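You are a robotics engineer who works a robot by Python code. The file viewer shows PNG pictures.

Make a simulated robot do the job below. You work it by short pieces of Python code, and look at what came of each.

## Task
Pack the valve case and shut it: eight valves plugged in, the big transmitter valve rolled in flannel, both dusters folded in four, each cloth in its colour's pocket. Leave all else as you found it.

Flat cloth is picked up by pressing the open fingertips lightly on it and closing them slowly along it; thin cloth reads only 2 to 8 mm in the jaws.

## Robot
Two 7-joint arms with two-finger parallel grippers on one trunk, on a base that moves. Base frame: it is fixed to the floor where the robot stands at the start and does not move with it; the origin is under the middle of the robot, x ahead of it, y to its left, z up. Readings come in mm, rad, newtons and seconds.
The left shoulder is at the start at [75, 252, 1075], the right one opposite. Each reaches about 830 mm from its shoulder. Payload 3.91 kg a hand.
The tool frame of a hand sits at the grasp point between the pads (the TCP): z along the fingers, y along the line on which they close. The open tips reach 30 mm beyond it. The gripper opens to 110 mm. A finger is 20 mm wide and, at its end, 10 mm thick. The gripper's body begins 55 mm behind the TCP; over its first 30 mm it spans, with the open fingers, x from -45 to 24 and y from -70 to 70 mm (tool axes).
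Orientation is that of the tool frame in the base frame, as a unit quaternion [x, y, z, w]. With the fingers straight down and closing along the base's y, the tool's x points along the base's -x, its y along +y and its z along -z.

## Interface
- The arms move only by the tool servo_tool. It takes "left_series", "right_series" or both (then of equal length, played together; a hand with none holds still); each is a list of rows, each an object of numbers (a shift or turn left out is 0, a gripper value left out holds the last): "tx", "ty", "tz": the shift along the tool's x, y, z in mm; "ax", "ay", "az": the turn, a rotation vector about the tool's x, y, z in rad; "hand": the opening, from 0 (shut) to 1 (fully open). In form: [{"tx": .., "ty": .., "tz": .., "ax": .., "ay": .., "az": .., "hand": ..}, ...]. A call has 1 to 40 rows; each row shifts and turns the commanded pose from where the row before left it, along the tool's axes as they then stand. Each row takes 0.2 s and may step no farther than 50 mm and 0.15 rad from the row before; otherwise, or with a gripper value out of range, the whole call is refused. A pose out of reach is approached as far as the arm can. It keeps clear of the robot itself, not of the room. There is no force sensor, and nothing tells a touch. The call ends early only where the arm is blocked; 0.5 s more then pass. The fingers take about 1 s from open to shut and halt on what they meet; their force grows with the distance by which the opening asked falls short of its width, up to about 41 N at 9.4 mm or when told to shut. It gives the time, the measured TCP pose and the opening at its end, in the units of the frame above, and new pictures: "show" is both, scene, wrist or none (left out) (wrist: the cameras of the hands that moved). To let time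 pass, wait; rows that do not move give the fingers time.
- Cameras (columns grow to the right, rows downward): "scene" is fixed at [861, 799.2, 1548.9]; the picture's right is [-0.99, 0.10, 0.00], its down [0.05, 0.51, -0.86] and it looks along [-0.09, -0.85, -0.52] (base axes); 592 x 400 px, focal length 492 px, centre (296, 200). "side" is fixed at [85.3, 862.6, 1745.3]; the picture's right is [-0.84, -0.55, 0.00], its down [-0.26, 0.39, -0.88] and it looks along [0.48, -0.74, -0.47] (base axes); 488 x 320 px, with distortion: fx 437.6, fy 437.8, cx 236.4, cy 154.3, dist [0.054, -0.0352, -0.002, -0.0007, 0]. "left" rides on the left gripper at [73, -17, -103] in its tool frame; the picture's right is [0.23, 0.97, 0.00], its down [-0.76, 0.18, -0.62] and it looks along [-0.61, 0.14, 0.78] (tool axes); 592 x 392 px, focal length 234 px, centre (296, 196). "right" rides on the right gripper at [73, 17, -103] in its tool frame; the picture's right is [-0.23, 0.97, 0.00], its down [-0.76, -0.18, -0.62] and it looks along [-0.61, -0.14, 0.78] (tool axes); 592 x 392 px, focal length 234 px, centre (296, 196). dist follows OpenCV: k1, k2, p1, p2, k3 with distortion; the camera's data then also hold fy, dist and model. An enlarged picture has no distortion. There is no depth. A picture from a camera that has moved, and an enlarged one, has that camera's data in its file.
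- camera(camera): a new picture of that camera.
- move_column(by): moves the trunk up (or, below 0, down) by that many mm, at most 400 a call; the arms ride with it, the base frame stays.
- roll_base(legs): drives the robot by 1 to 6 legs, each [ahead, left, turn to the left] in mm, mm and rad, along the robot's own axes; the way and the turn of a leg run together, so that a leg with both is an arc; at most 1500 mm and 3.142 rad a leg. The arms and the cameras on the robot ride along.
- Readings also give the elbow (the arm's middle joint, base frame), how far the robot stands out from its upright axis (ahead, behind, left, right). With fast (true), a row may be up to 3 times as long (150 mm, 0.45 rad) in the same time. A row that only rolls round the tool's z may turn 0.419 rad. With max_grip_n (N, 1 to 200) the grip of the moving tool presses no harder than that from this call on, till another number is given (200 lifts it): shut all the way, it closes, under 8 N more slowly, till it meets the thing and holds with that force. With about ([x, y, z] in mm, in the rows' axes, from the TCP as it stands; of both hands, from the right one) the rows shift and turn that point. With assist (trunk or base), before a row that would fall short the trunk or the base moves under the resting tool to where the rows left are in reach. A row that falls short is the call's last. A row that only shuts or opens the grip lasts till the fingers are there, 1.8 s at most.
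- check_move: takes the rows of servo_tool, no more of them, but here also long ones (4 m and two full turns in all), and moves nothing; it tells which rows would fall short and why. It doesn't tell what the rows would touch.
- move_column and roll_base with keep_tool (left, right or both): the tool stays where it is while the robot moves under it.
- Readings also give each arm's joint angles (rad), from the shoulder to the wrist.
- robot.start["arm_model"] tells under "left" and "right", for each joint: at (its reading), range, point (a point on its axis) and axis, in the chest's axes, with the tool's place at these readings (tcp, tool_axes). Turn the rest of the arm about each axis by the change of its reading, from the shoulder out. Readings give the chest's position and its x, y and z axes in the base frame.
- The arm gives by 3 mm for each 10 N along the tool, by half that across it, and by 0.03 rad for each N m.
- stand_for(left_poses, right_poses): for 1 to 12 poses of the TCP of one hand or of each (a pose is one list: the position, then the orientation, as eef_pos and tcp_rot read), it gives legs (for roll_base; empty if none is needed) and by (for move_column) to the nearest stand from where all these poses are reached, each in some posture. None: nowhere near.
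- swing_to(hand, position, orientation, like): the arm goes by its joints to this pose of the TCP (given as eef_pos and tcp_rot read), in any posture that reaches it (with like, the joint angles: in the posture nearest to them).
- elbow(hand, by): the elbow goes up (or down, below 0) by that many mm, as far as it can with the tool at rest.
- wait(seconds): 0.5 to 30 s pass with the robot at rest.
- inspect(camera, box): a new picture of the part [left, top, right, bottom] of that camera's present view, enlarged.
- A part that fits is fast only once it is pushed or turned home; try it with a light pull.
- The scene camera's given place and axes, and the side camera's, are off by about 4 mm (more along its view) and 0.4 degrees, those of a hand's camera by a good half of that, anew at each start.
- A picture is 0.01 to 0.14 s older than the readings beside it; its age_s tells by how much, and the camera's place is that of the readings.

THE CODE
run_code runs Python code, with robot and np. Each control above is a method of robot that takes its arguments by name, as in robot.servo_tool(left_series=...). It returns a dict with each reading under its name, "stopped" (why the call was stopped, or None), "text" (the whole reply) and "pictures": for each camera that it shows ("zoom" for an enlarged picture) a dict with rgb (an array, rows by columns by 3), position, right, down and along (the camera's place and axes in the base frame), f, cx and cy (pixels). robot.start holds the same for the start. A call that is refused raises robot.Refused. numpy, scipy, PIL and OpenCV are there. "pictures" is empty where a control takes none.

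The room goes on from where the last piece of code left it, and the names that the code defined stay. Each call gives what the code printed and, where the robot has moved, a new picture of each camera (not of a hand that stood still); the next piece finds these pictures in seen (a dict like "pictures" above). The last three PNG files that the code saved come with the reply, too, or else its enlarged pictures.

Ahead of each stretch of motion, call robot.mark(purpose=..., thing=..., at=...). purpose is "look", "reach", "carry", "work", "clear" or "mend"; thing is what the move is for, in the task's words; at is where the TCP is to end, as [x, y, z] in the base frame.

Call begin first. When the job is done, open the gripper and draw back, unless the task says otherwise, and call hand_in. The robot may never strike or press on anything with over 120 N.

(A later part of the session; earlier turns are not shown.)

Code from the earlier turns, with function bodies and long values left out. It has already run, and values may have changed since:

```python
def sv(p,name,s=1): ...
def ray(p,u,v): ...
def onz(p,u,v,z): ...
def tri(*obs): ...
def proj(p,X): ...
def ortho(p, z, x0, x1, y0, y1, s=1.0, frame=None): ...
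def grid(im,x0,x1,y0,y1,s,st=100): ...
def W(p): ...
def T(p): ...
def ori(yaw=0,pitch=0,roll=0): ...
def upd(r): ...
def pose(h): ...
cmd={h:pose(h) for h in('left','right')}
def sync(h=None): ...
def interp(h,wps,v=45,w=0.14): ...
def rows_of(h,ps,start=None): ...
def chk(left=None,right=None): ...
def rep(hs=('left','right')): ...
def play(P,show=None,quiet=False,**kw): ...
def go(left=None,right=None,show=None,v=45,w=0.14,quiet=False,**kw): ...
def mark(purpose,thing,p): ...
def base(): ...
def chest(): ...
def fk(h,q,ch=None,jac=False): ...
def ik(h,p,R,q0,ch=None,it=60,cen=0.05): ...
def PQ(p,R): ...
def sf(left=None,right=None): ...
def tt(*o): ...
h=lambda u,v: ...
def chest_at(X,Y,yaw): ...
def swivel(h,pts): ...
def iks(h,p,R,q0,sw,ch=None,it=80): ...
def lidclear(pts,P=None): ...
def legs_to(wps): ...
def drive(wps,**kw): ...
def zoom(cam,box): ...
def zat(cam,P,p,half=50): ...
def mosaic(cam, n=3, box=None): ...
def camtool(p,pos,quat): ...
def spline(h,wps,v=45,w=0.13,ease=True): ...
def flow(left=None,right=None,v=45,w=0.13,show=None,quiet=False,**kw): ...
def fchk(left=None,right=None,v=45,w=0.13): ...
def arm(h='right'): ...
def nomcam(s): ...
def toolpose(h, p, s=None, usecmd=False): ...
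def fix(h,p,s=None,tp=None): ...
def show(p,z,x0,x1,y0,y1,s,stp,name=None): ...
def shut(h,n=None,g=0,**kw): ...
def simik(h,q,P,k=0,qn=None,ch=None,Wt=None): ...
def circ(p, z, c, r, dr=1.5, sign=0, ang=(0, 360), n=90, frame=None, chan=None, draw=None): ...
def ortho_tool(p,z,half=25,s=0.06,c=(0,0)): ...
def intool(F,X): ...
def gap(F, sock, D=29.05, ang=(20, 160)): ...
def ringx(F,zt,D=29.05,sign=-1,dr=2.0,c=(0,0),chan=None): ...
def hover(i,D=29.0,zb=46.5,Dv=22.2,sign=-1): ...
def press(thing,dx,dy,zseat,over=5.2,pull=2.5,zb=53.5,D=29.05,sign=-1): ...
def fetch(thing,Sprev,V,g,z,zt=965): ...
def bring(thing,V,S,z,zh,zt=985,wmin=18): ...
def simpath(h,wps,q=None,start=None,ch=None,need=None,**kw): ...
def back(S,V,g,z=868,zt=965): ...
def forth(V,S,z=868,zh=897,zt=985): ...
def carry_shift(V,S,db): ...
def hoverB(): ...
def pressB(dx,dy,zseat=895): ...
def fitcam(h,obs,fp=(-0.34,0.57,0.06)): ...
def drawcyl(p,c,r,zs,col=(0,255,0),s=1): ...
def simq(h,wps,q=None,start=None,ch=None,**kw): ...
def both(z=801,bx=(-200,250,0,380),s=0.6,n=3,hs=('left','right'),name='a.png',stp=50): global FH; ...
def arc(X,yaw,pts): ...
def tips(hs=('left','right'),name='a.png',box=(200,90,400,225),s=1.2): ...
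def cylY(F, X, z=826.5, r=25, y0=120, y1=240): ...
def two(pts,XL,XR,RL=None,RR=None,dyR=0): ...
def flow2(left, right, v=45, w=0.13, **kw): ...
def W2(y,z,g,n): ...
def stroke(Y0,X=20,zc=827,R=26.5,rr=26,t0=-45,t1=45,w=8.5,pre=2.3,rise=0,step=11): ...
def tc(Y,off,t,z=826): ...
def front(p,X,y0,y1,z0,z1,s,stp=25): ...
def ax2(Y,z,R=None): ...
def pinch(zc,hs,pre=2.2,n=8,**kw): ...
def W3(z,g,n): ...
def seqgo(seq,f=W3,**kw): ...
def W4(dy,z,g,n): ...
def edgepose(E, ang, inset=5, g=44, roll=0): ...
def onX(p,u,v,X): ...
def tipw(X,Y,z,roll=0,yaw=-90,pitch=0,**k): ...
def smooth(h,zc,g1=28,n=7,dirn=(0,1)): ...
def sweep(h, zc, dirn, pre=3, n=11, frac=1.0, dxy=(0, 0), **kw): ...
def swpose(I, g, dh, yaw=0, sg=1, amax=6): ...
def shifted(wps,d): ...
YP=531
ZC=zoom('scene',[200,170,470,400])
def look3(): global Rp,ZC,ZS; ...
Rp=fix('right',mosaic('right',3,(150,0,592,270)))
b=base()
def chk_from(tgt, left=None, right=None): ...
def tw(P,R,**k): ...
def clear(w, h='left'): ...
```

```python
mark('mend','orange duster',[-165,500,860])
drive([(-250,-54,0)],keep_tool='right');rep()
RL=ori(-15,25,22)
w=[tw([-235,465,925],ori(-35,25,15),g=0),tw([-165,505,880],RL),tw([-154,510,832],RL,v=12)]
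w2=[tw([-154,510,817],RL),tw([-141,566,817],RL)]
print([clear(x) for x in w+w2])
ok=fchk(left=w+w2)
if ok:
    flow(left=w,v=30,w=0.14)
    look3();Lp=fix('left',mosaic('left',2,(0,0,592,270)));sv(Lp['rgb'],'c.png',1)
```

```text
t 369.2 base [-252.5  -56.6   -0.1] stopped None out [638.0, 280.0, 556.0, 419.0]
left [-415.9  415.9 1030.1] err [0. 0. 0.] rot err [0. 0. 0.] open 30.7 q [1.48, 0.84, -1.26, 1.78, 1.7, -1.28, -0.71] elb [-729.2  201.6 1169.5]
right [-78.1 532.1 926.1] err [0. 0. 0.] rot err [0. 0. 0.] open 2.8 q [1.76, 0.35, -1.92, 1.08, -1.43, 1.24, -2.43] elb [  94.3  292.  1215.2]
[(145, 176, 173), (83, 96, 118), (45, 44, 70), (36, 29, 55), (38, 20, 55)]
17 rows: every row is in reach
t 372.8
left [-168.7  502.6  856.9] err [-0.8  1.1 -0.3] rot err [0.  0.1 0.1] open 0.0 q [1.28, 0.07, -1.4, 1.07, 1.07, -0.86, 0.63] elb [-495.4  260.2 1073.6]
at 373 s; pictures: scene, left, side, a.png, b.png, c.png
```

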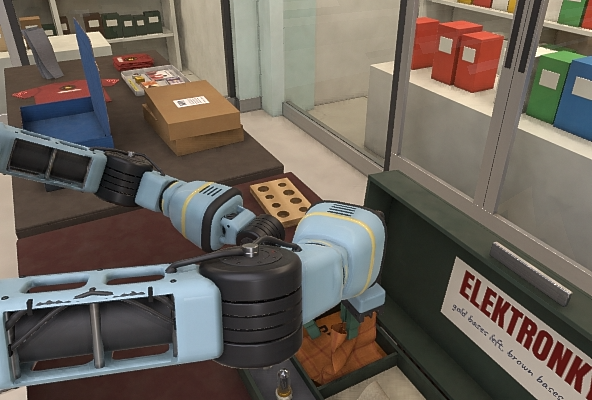

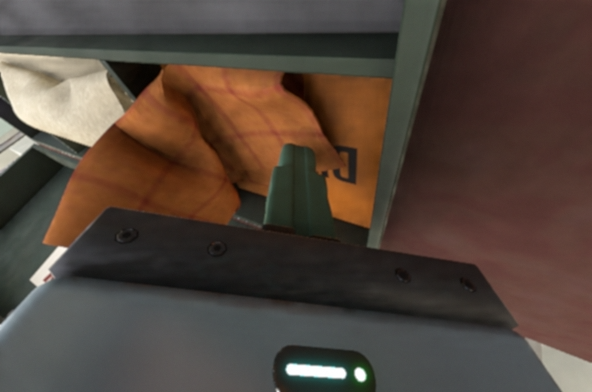

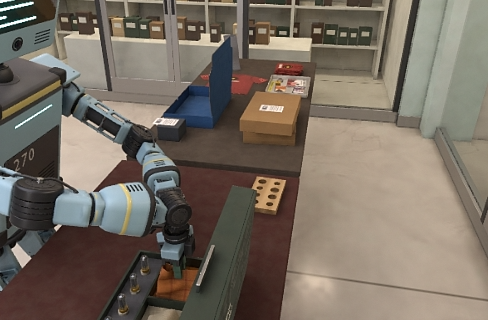

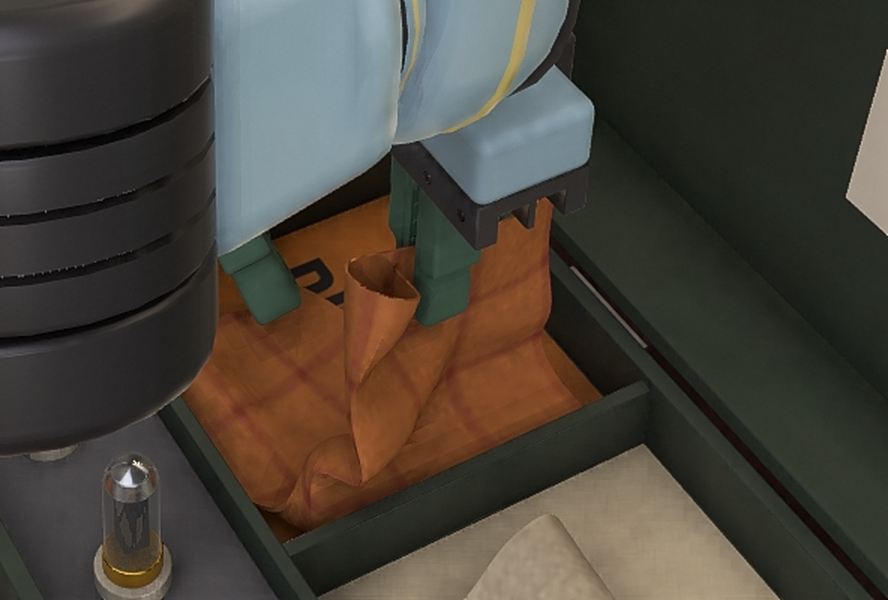

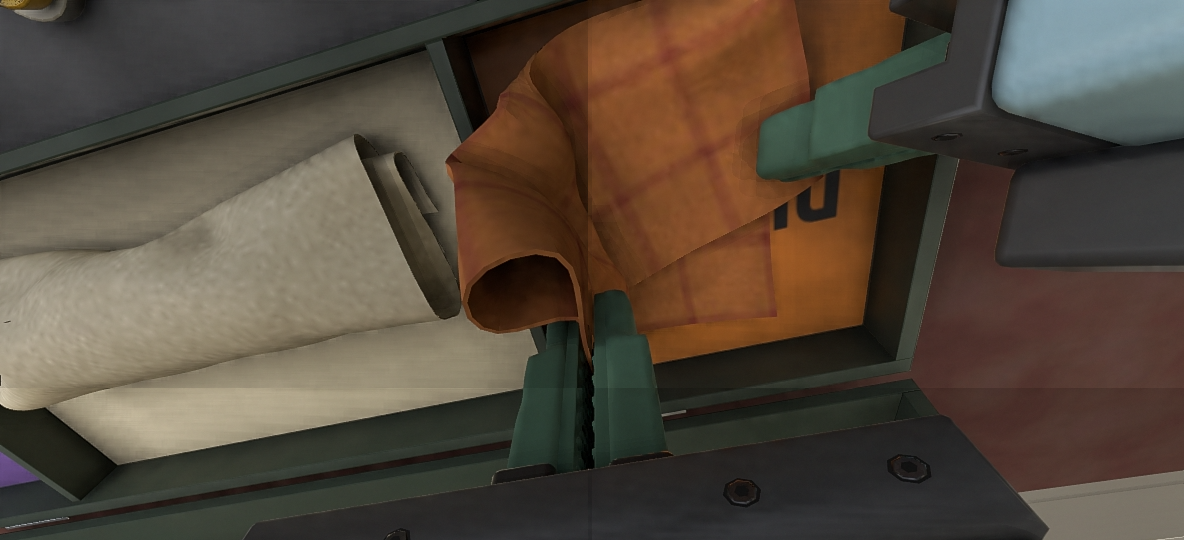

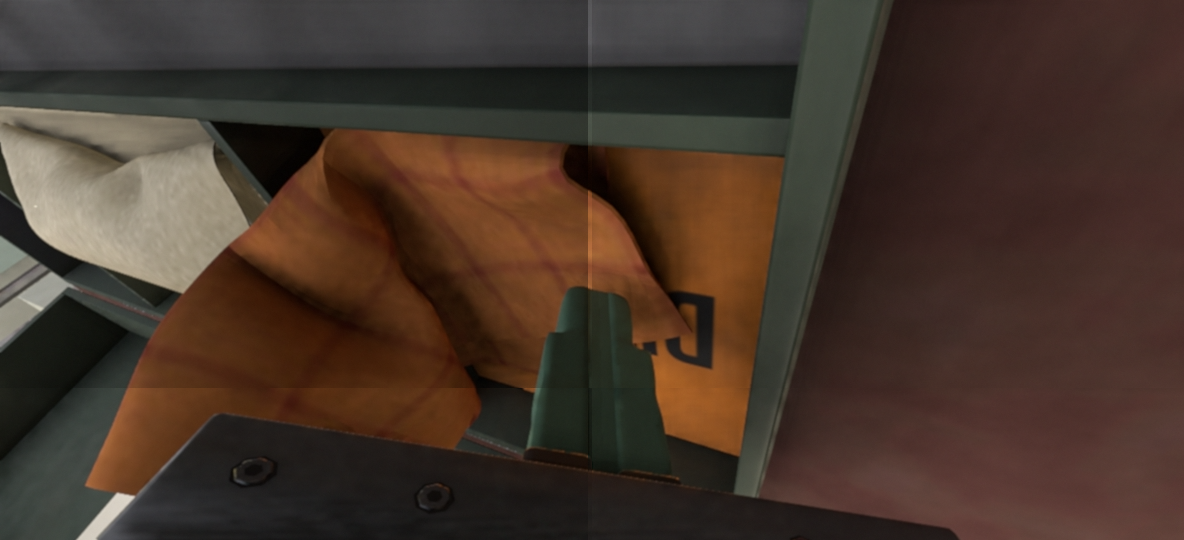

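```python
mark('mend','orange duster',tw([-141,566,817],RL)['p'])
flow(left=[tw([-154,512,821],RL,v=8),tw([-154,512,816.5],RL,v=4)])
look3()
```

```text
t 373.8
left [-167.8  503.6  844.6] err [0.1 0.  2.9] rot err [ 0.1 -0.1  0. ] open 0.0 q [1.26, 0.05, -1.39, 1.02, 1.08, -0.83, 0.59] elb [-488.2  260.6 1067.5]
at 374 s; pictures: scene, left, side, a.png, c.png, b.png
```

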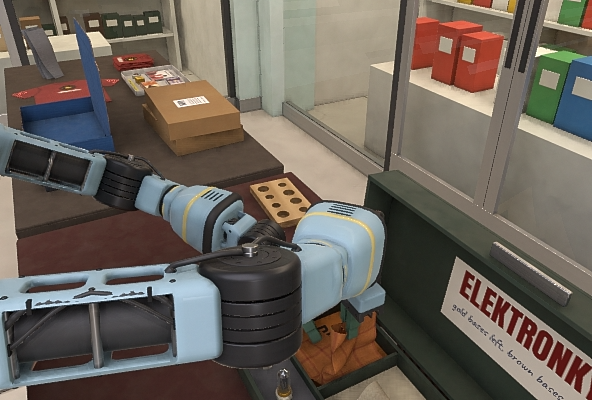

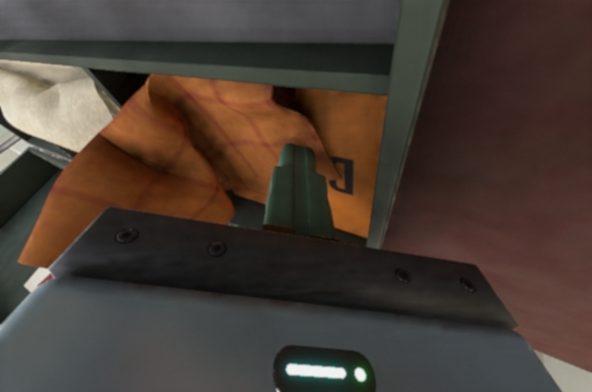

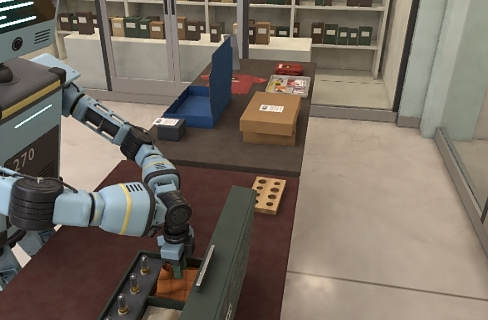

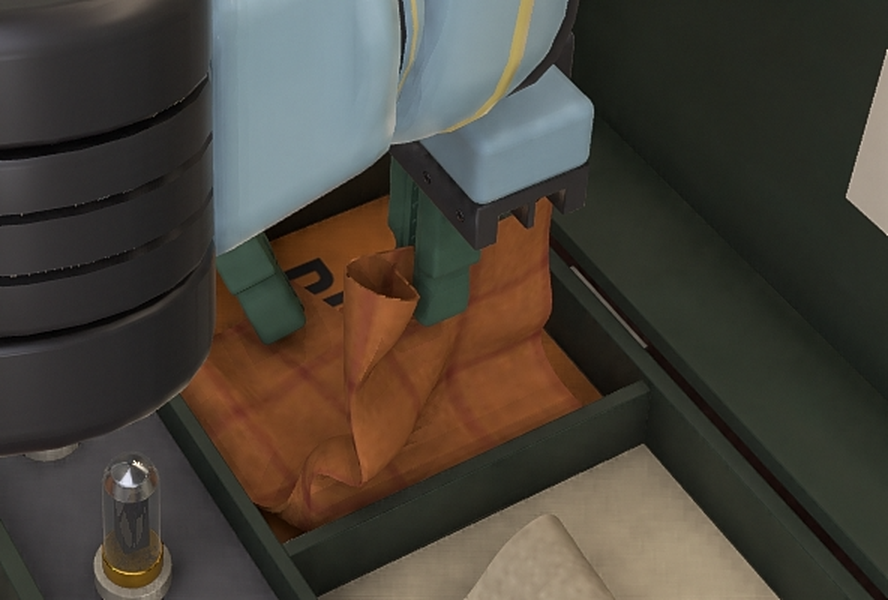

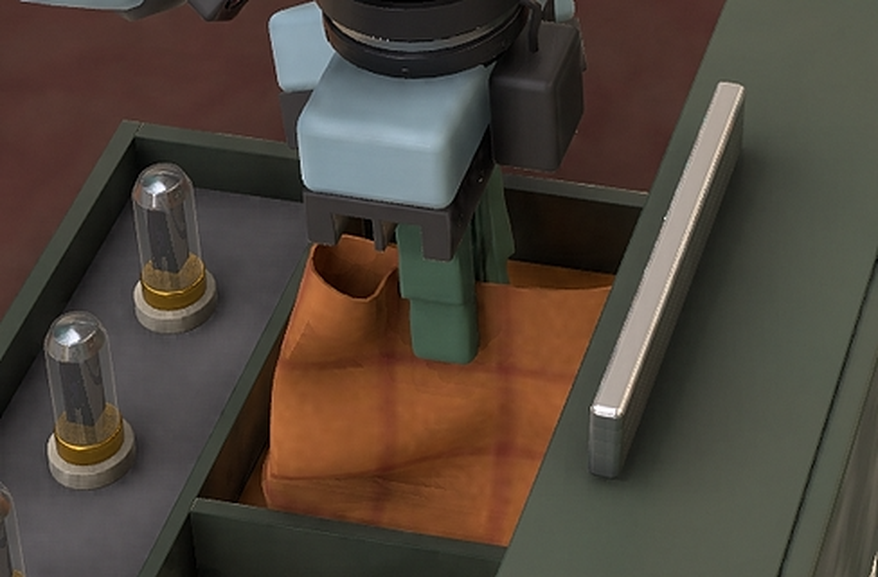

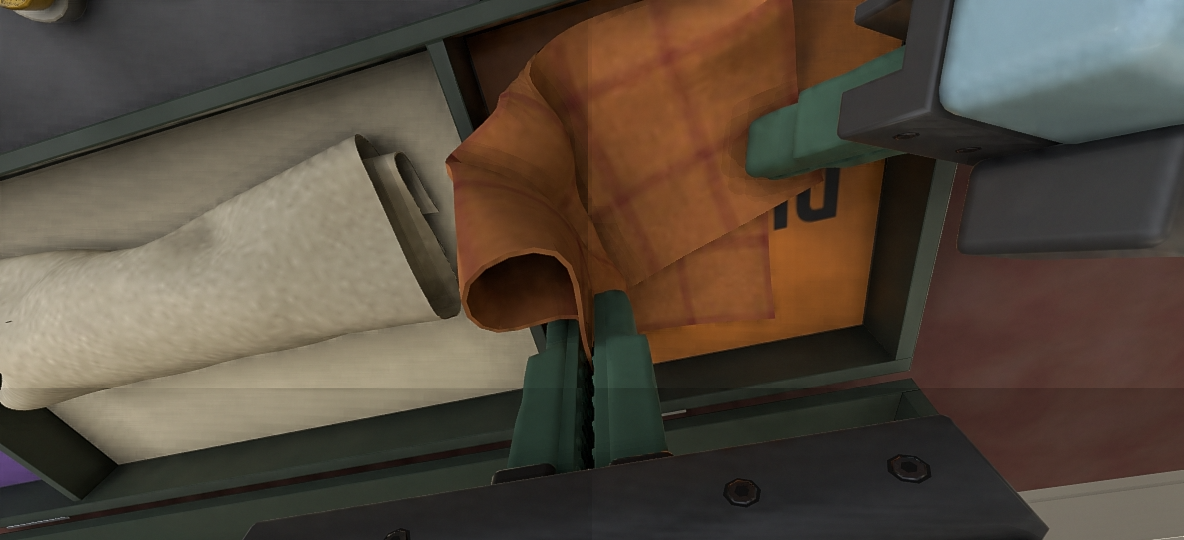

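```python
flow(left=[tw([-153,517,818],RL,v=5),tw([-145,550,818],RL,v=6)])
look3()
Rp=fix('right',mosaic('right',3,(150,0,592,270)))
sv(show(Rp,813,-230,-20,430,640,0.33,25),'c.png')
```

```text
t 375.7
left [-157.6  541.4  844.6] err [ 1.3 -0.2  1.4] rot err [ 0.1 -0.1  0. ] open 0.0 q [1.29, -0.1, -1.32, 0.68, 1.21, -0.81, 0.34] elb [-435.   257.5 1082.3]
at 376 s; pictures: scene, left, side, a.png, b.png, c.png
```

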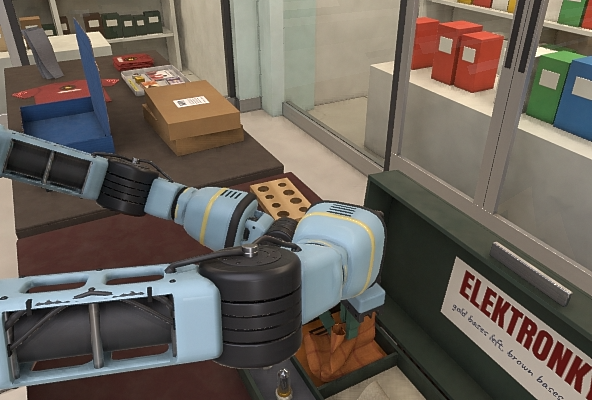

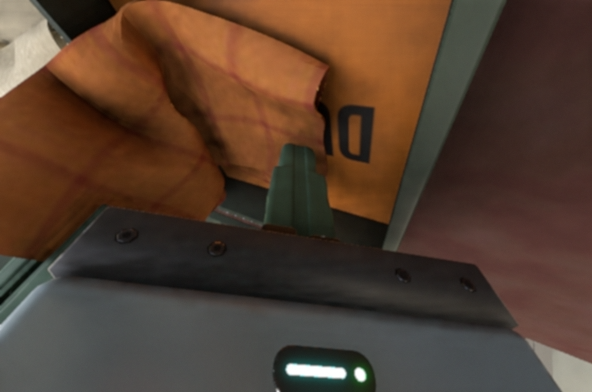

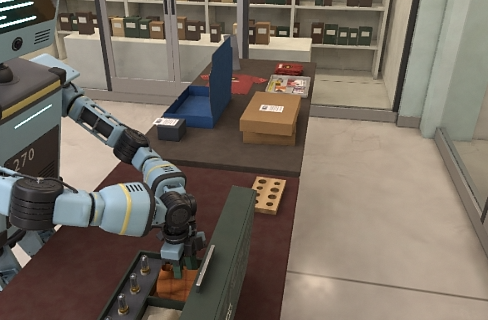

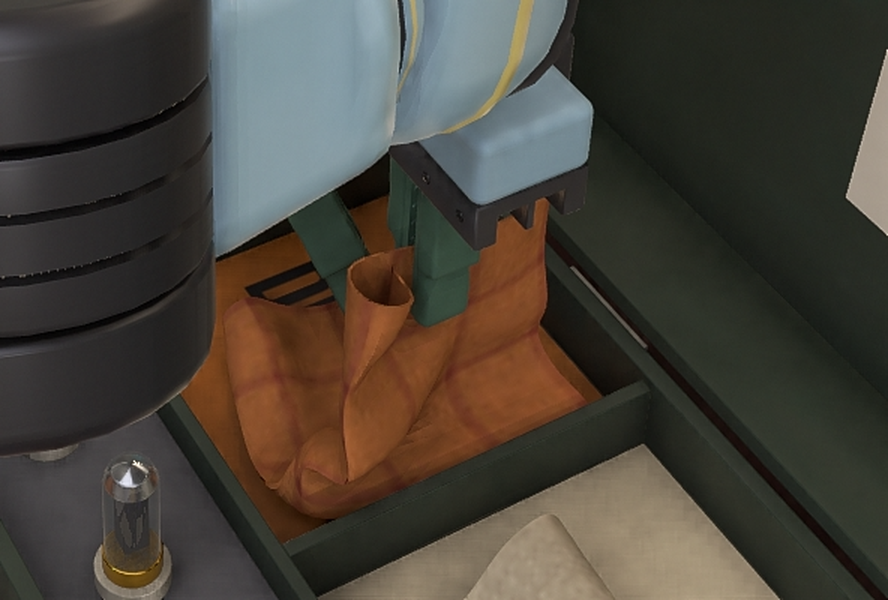

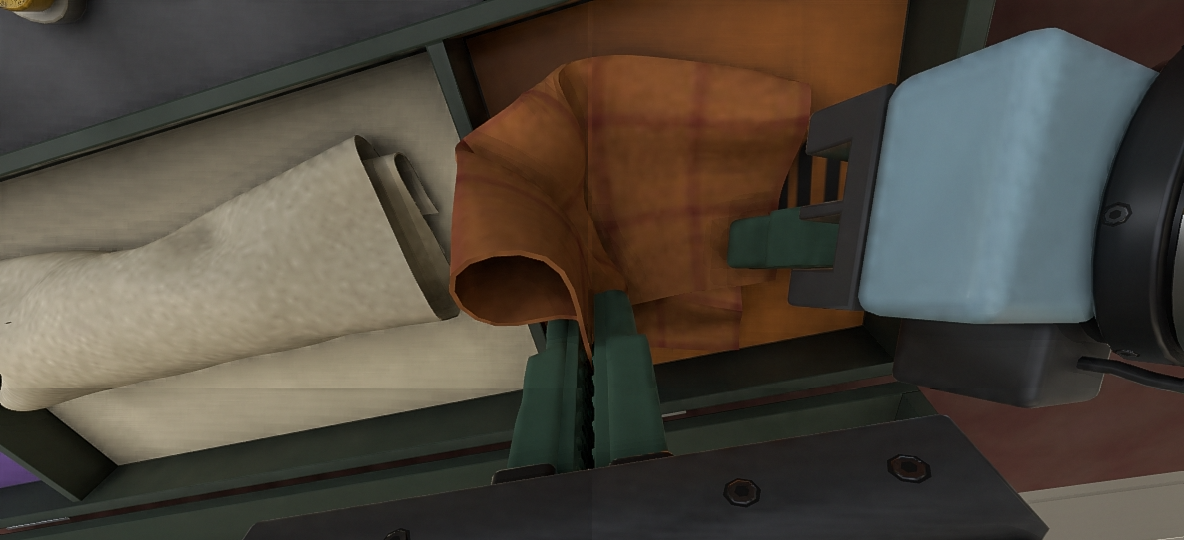

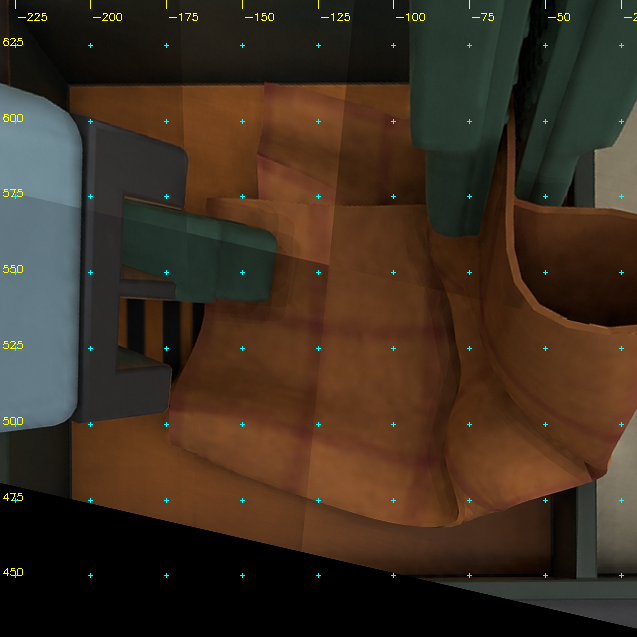

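```python
RL2=ori(-15,29,22)
w=[tw([-144,571,818.6],RL2,v=5)]
print(clear(w[0]));assert fchk(left=w)
flow(left=w)
look3()
Rp=fix('right',mosaic('right',3,(150,0,592,270)))
sv(show(Rp,813,-230,-20,430,640,0.33,25),'c.png')
```

```text
(40, 23, 53)
5 rows: every row is in reach
t 377.3
left [-157.6  560.5  844.5] err [ 0.7 -0.4  1.6] rot err [0.1 0.  0.4] open 0.0 q [1.3, -0.15, -1.3, 0.57, 1.22, -0.73, 0.25] elb [-424.6  256.3 1084.9]
at 377 s; pictures: scene, left, side, a.png, b.png, c.png
```

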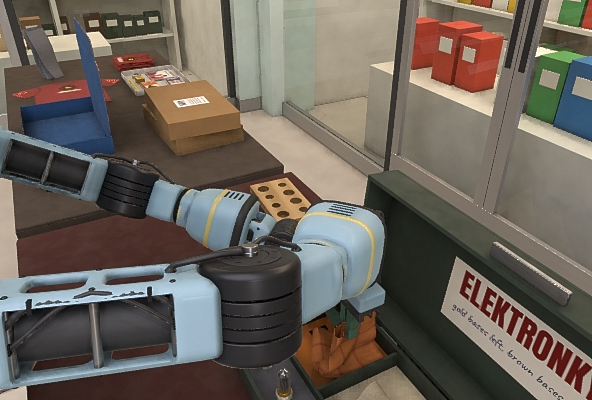

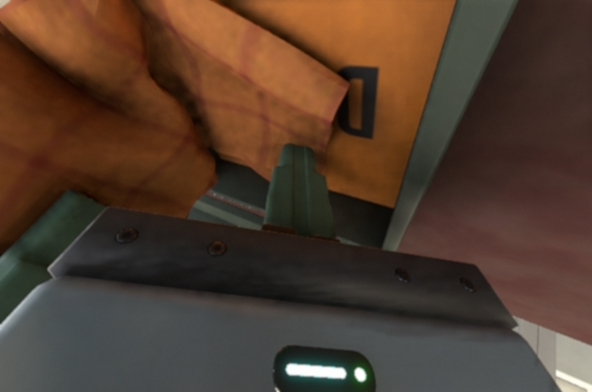

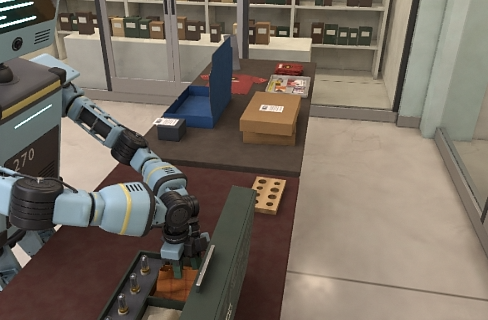

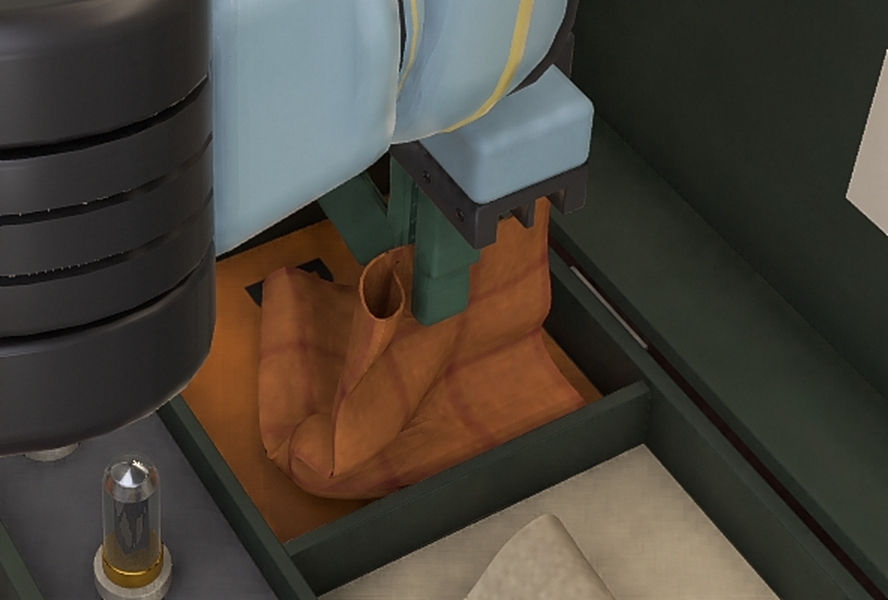

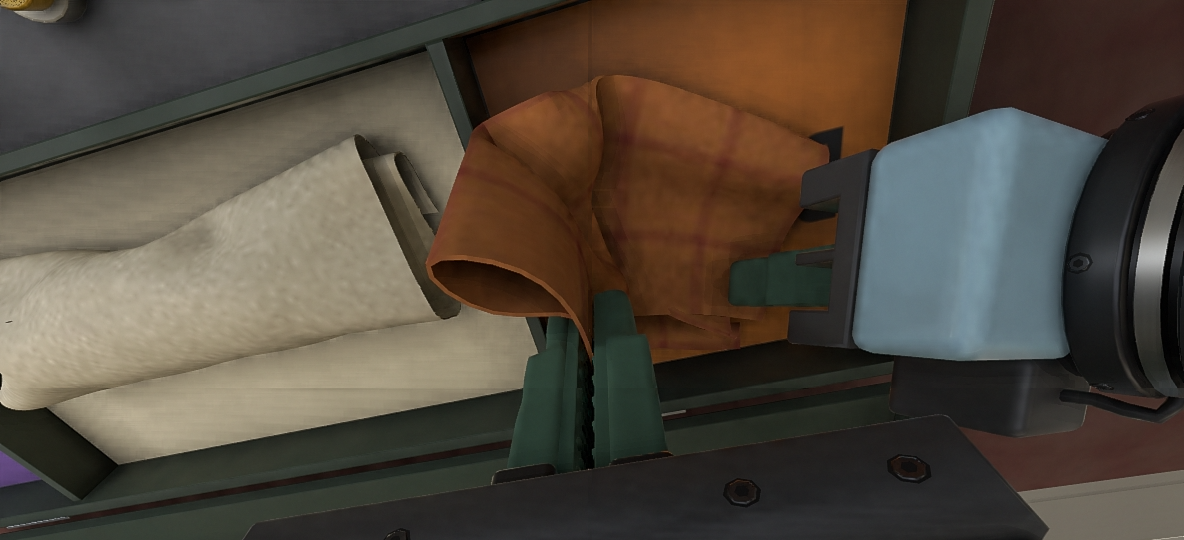

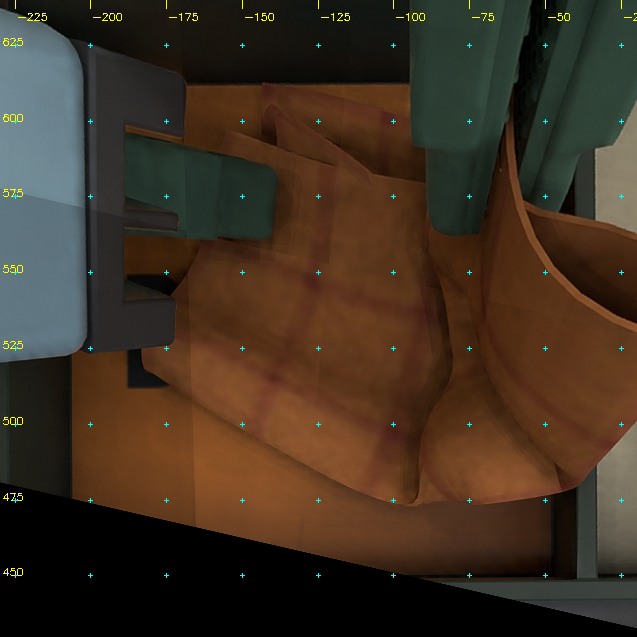

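```python
mark('mend','orange duster',[-70,258,850])
YS=258
Lw=[tw([-148,566,840],RL2,v=12),tw([-175,520,890],RL),tw([-300,440,950],ori(-50,20,10)),tw([-480,330,960],ori(-90,15,0))]
Rr=[tipw(-95,YP,960,yaw=0),tipw(-125,YP-5,1060,yaw=0),tipw(-190,470,1122,yaw=0),tipw(-290,320,1100,yaw=0),tipw(-315,YS,1040,yaw=0)]
PL=spline('left',Lw,42,0.14);PR=[(cmd['right'][0],cmd['right'][1],0.)]*5+spline('right',Rr,30)
n=max(len(PL),len(PR));PL2=PL+[PL[-1]]*(n-len(PL));PR2=PR+[PR[-1]]*(n-len(PR))
t=robot.check_move(left_series=rows_of('left',PL2),right_series=rows_of('right',PR2))['text'];print(len(PL),len(PR),t)
drag=[tipw(-300,YS,1015,yaw=0),tipw(-235,YS,960,yaw=0,roll=-15),tipw(-130,YS,870,yaw=0,roll=-35),tipw(-55,YS,822,yaw=0,roll=-45)]
print(fchk(left=Lw,right=Rr+drag))
```

```text
14 25 every row is in reach
22 rows: every row is in reach
True
at 377 s; pictures: scene, side
```

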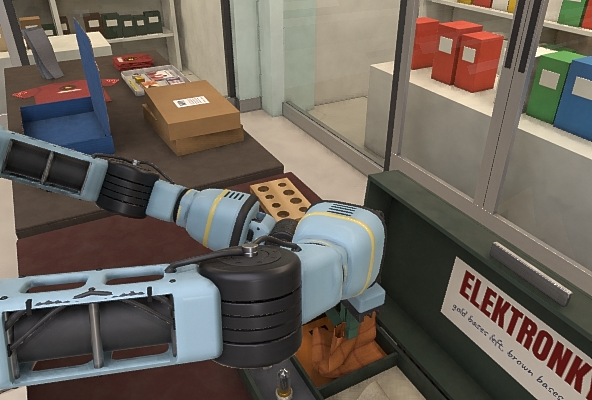

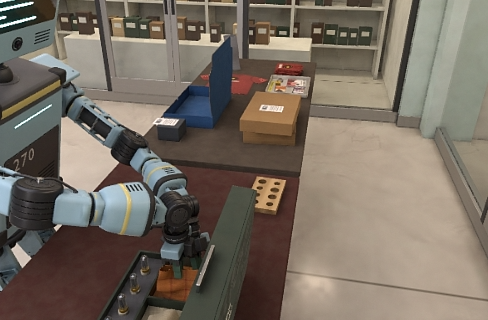

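```python
play({'left':PL2,'right':PR2})
ZS=zoom('side',[40,140,220,290]);sv(ZS['rgb'],'c.png',1.8)
ZC=zoom('scene',[60,220,330,400]);sv(ZC['rgb'],'a.png',1.5)
Lp=fix('left',mosaic('left',2,(0,0,592,270)));sv(Lp['rgb'],'b.png',1)
```

```text
t 382.8
left [-488.1  328.8  988.7] err [-0.4 -1.2 -0.3] rot err [ 0.2 -0.1  0.3] open 0.0 q [1.47, 1.09, -1.38, 2.12, 1.52, -1.34, -0.57] elb [-782.3  142.3 1181.8]
right [-316.8  256.8 1071.5] err [-1.8 -1.2  1.5] rot err [0.  0.  0.2] open 2.8 q [2.14, 0.02, -1.79, 1.86, -1.3, 1.28, -1.38] elb [ -19.6  286.1 1338.3]
at 385 s; pictures: scene, right, left, side, c.png, a.png, b.png
```

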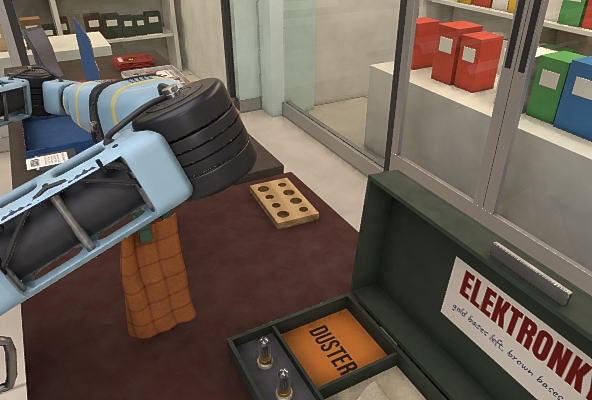

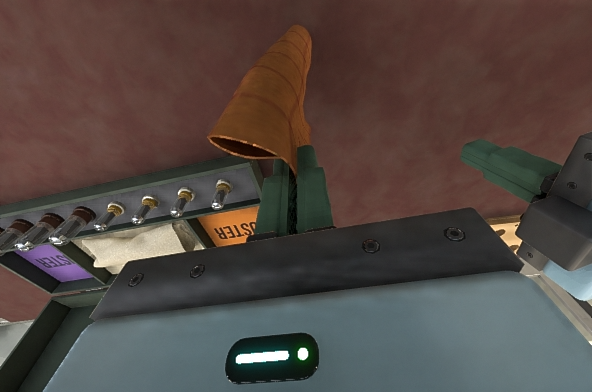

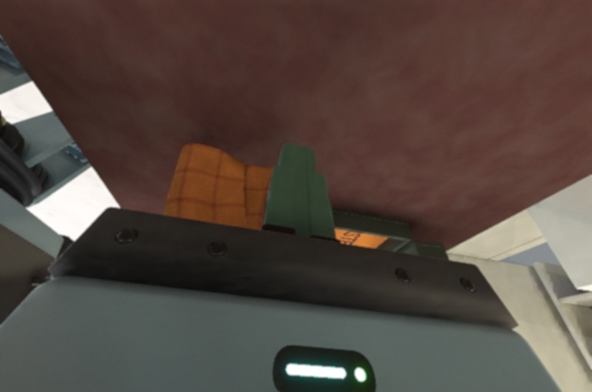

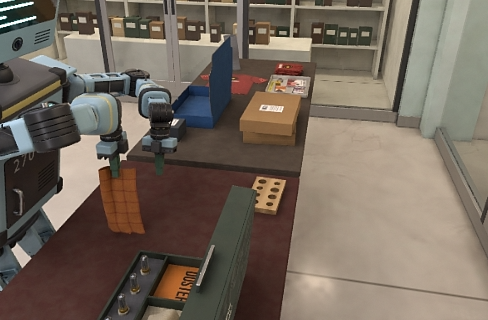

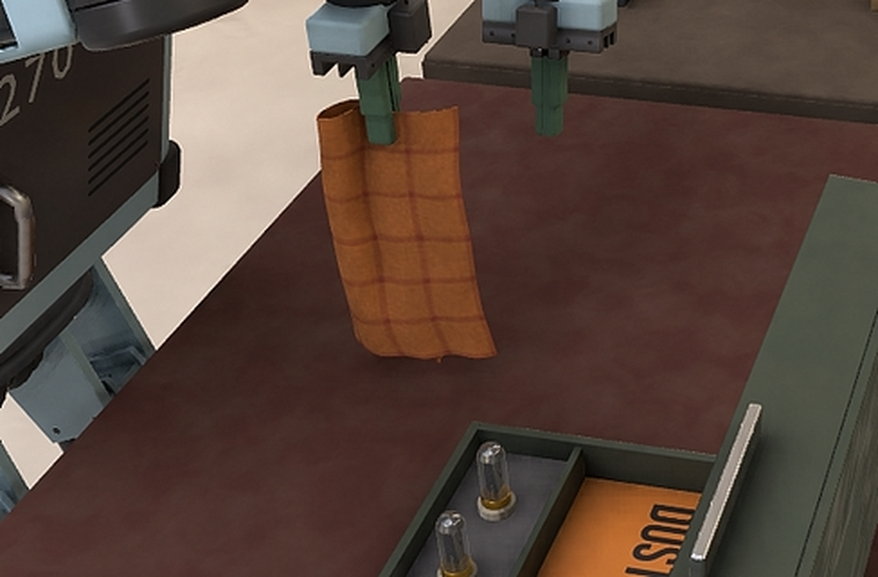

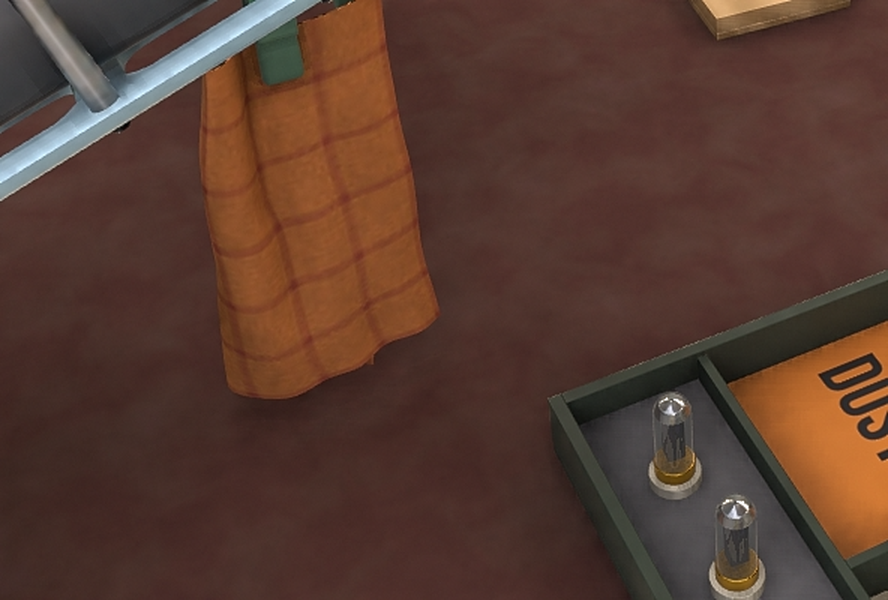

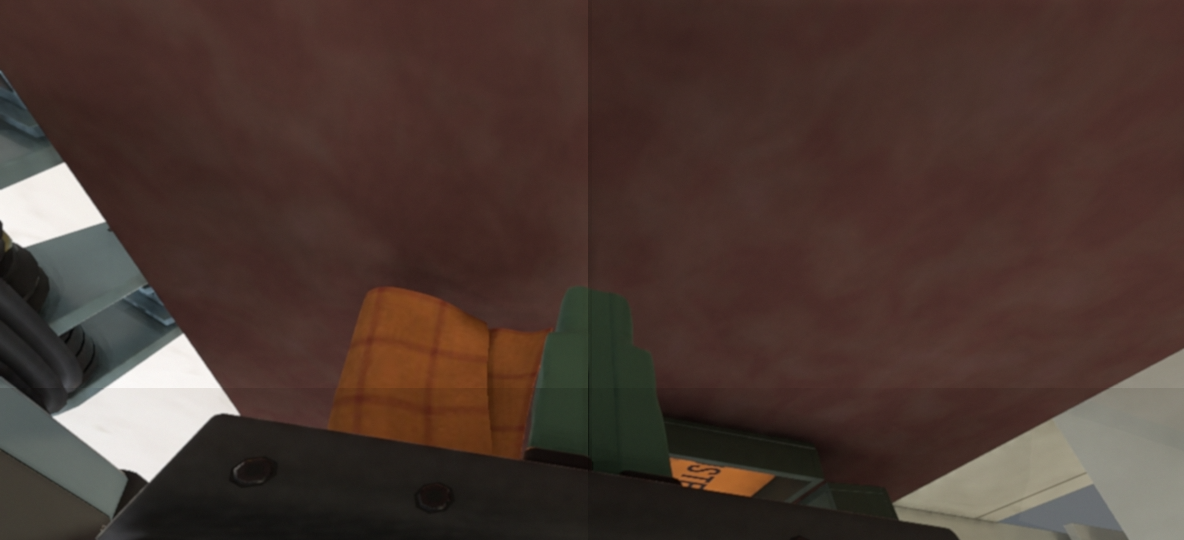

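```python
rep()
mark('mend','orange duster',drag[-1]['p'])
drag=[tipw(-308,YS,1018,yaw=0),tipw(-240,YS,965,yaw=0,roll=-15),tipw(-135,YS,872,yaw=0,roll=-35),tipw(-60,YS,826,yaw=0,roll=-45)]
Lw=[tw([-430,320,945],ori(-90,12,0)),tw([-340,290,905],ori(-90,10,0))]
assert fchk(left=Lw,right=drag)
PR=spline('right',drag,20,0.1);PL=spline('left',Lw,25)
PL=[(cmd['left'][0],cmd['left'][1],0.)]*max(0,len(PR)-len(PL))+PL
play({'left':PL,'right':PR})
ZS=zoom('side',[50,215,200,320]);sv(ZS['rgb'],'c.png',1.8)
Lp=fix('left',mosaic('left',3,(0,0,592,270)));Rp=fix('right',mosaic('right',3,(0,0,592,270)))
sv(np.hstack([show(Lp,802,-340,-20,160,360,0.5,25),show(Rp,802,-340,-20,160,360,0.5,25)]),'a.png')
```

```text
left [-488.1  328.8  988.7] err [-0.4 -1.2 -0.3] rot err [ 0.2 -0.1  0.3] open 0.0 q [1.47, 1.09, -1.38, 2.12, 1.52, -1.34, -0.57] elb [-782.3  142.3 1181.8]
right [-316.8  256.8 1071.5] err [-1.8 -1.2  1.5] rot err [0.  0.  0.2] open 2.8 q [2.14, 0.02, -1.79, 1.86, -1.3, 1.28, -1.38] elb [ -19.6  286.1 1338.3]
10 rows: every row is in reach
t 389.4
left [-345.5  291.4  935.1] err [-0.3  1.4  0.6] rot err [ 0.2 -0.3  0.2] open 0.0 q [1.42, 0.66, -1.52, 2.14, 1.23, -1.39, -0.1] elb [-679.   228.5 1134.7]
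right [-38.4 256.  848.3] err [ 0.4 -2.   1.1] rot err [ 0.2 -0.  -0.2] open 2.8 q [1.45, 1.16, -2.02, 2.02, -1.14, 0.42, -2.87] elb [ 294.4  112.9 1167.9]
at 389 s; pictures: scene, right, left, side, c.png, a.png
```

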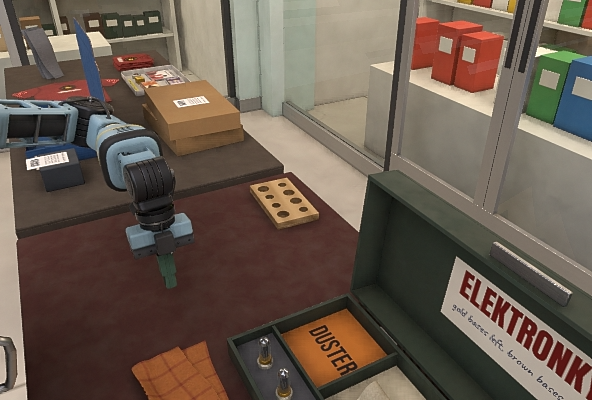

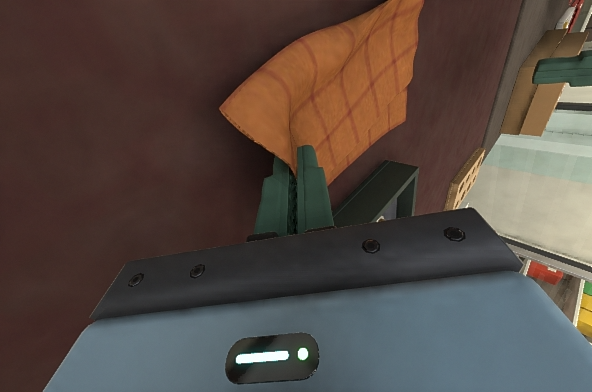

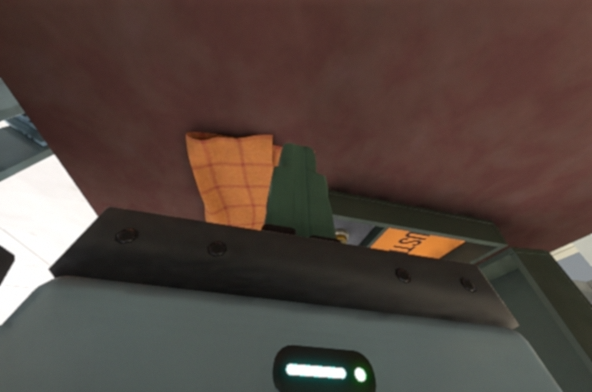

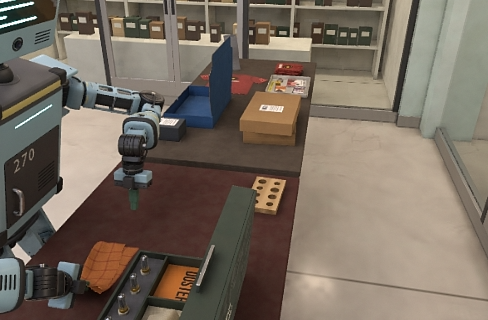

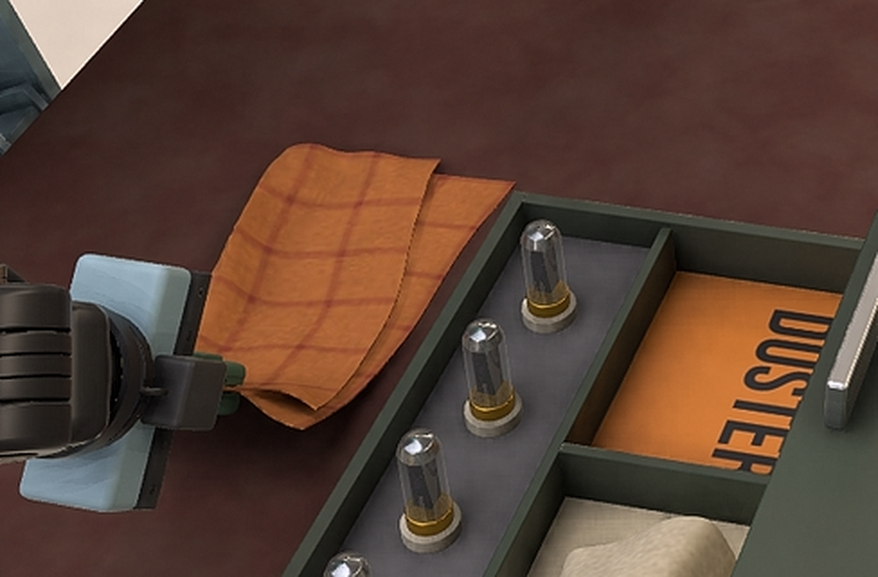

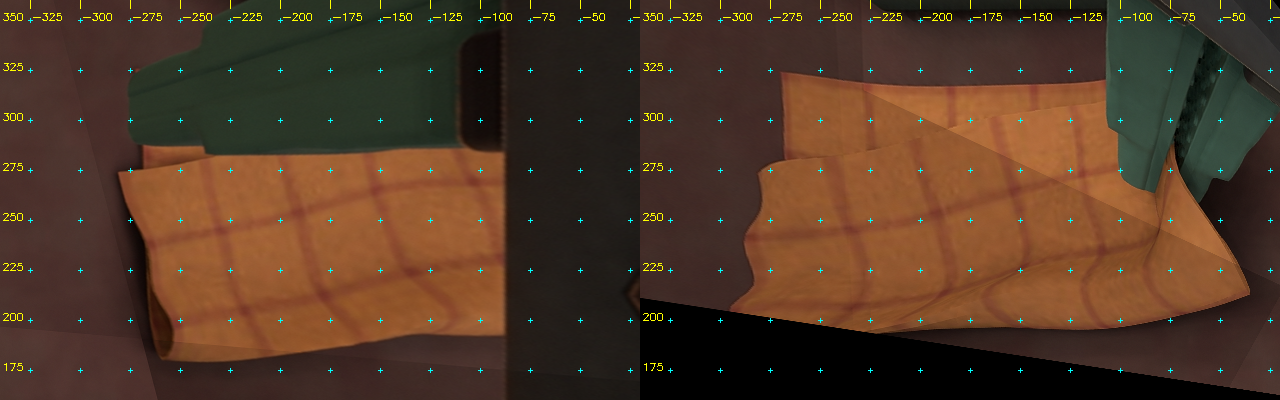

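```python
mark('mend','orange duster',[-252,305,831])
R=ori(-90)
flow(left=[dict(p=[-275,262,870],R=R,v=30),dict(p=[-263,256,845],v=14),dict(p=[-262,256,835],v=8),dict(p=[-262,257,830.3],v=4),dict(p=[-256,284,830.3],v=6)])
ZS=zoom('side',[70,228,160,290]);sv(ZS['rgb'],'c.png',1.8)
Lp=fix('left',mosaic('left',3,(0,0,592,270)));Rp=fix('right',mosaic('right',3,(0,0,592,270)))
sv(np.hstack([show(Lp,802,-340,-20,160,360,0.5,25),show(Rp,802,-340,-20,160,360,0.5,25)]),'a.png')
```

```text
t 392.6
left [-254.9  282.6  832.4] err [ 1.1 -1.4  2.1] rot err [-0.1 -0.2  0. ] open 0.0 q [1.31, 0.26, -1.69, 1.77, 1.06, -1.43, 0.0] elb [-558.8  255.5 1078.4]
at 393 s; pictures: scene, left, side, c.png, a.png
```

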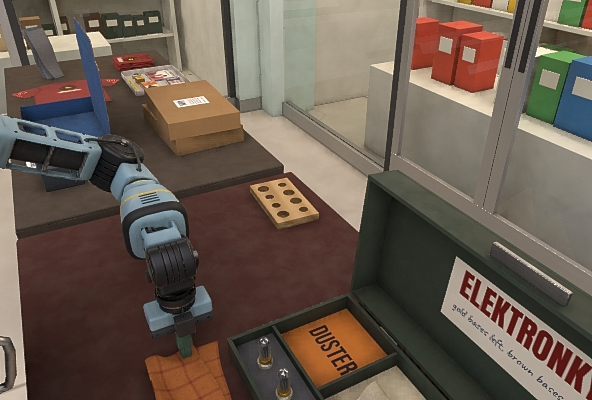

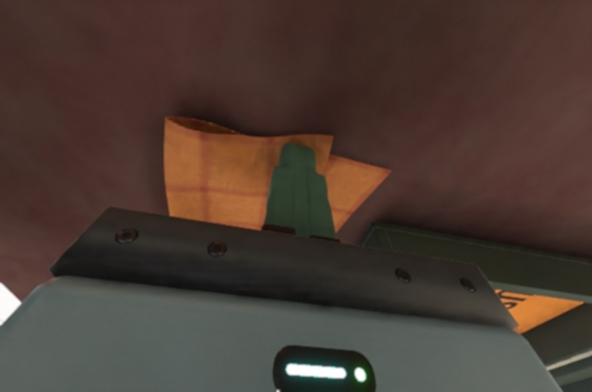

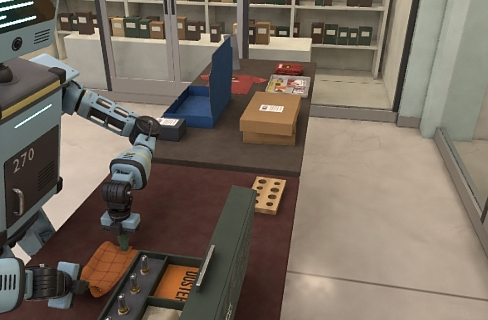

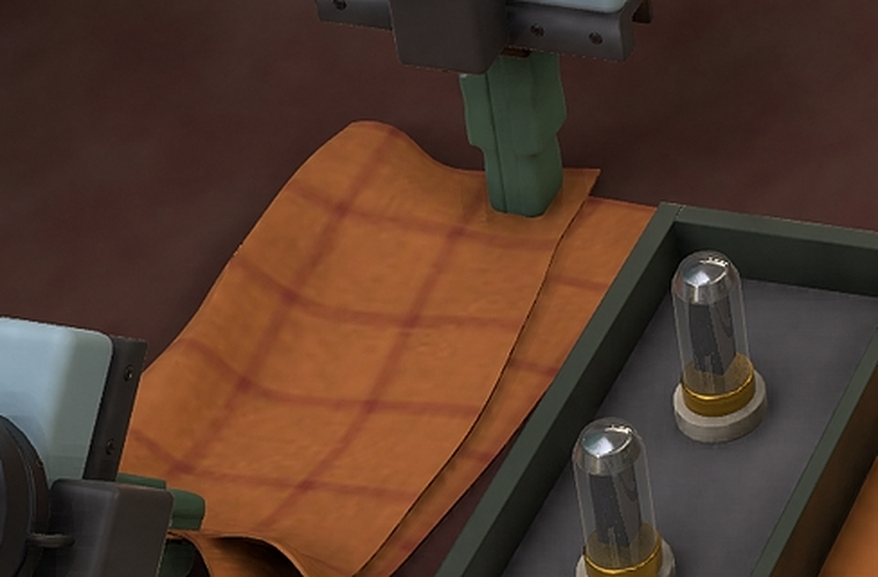

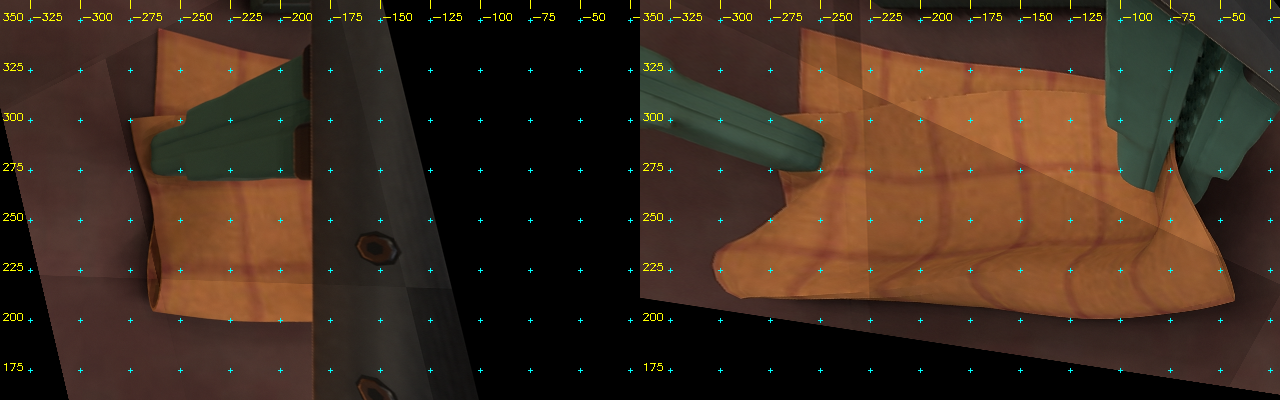

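```python
yaw=-104;u=ori(yaw)[:,1]
O=np.array([-245,336,797.9]);I0=O-u*53
p0,R0,_=swpose(I0,53,1.15,yaw,-1);print(p0,R0[:,1])
P=spline('left',[dict(p=cmd['left'][0]+[0,2,8],v=5),dict(p=p0+[0,0,14],R=R0,g=53,n=3,v=10),dict(p=p0+[0,0,6],v=8),dict(p=p0,v=4)]);P+=[P[-1]]
N=9
for i in range(1,N+1):
    s=i/N;P.append(swpose(I0+u*27*s,53-37*s,1.15,yaw,-1))
P+=[P[-1]]
mark('mend','orange duster',P[-1][0])
play({'left':P})
ZS=zoom('side',[70,228,160,290]);sv(ZS['rgb'],'c.png',1.8)
Lp=fix('left',mosaic('left',3,(0,0,592,270)));Rp=fix('right',mosaic('right',3,(0,0,592,270)))
sv(np.hstack([show(Lp,802,-340,-20,160,360,0.5,25),show(Rp,802,-340,-20,160,360,0.5,25)]),'a.png')
```

```text
[-251.3  310.9  827.4] [ 0.2  1.  -0. ]
t 396.6
left [-247.8  320.1  832. ] err [ 1.1 -0.1  4.6] rot err [ 0.2 -0.2 -0. ] open 15.8 q [1.35, 0.2, -1.68, 1.58, 1.17, -1.41, -0.38] elb [-537.3  268.1 1090.8]
at 397 s; pictures: scene, left, side, c.png, a.png
```

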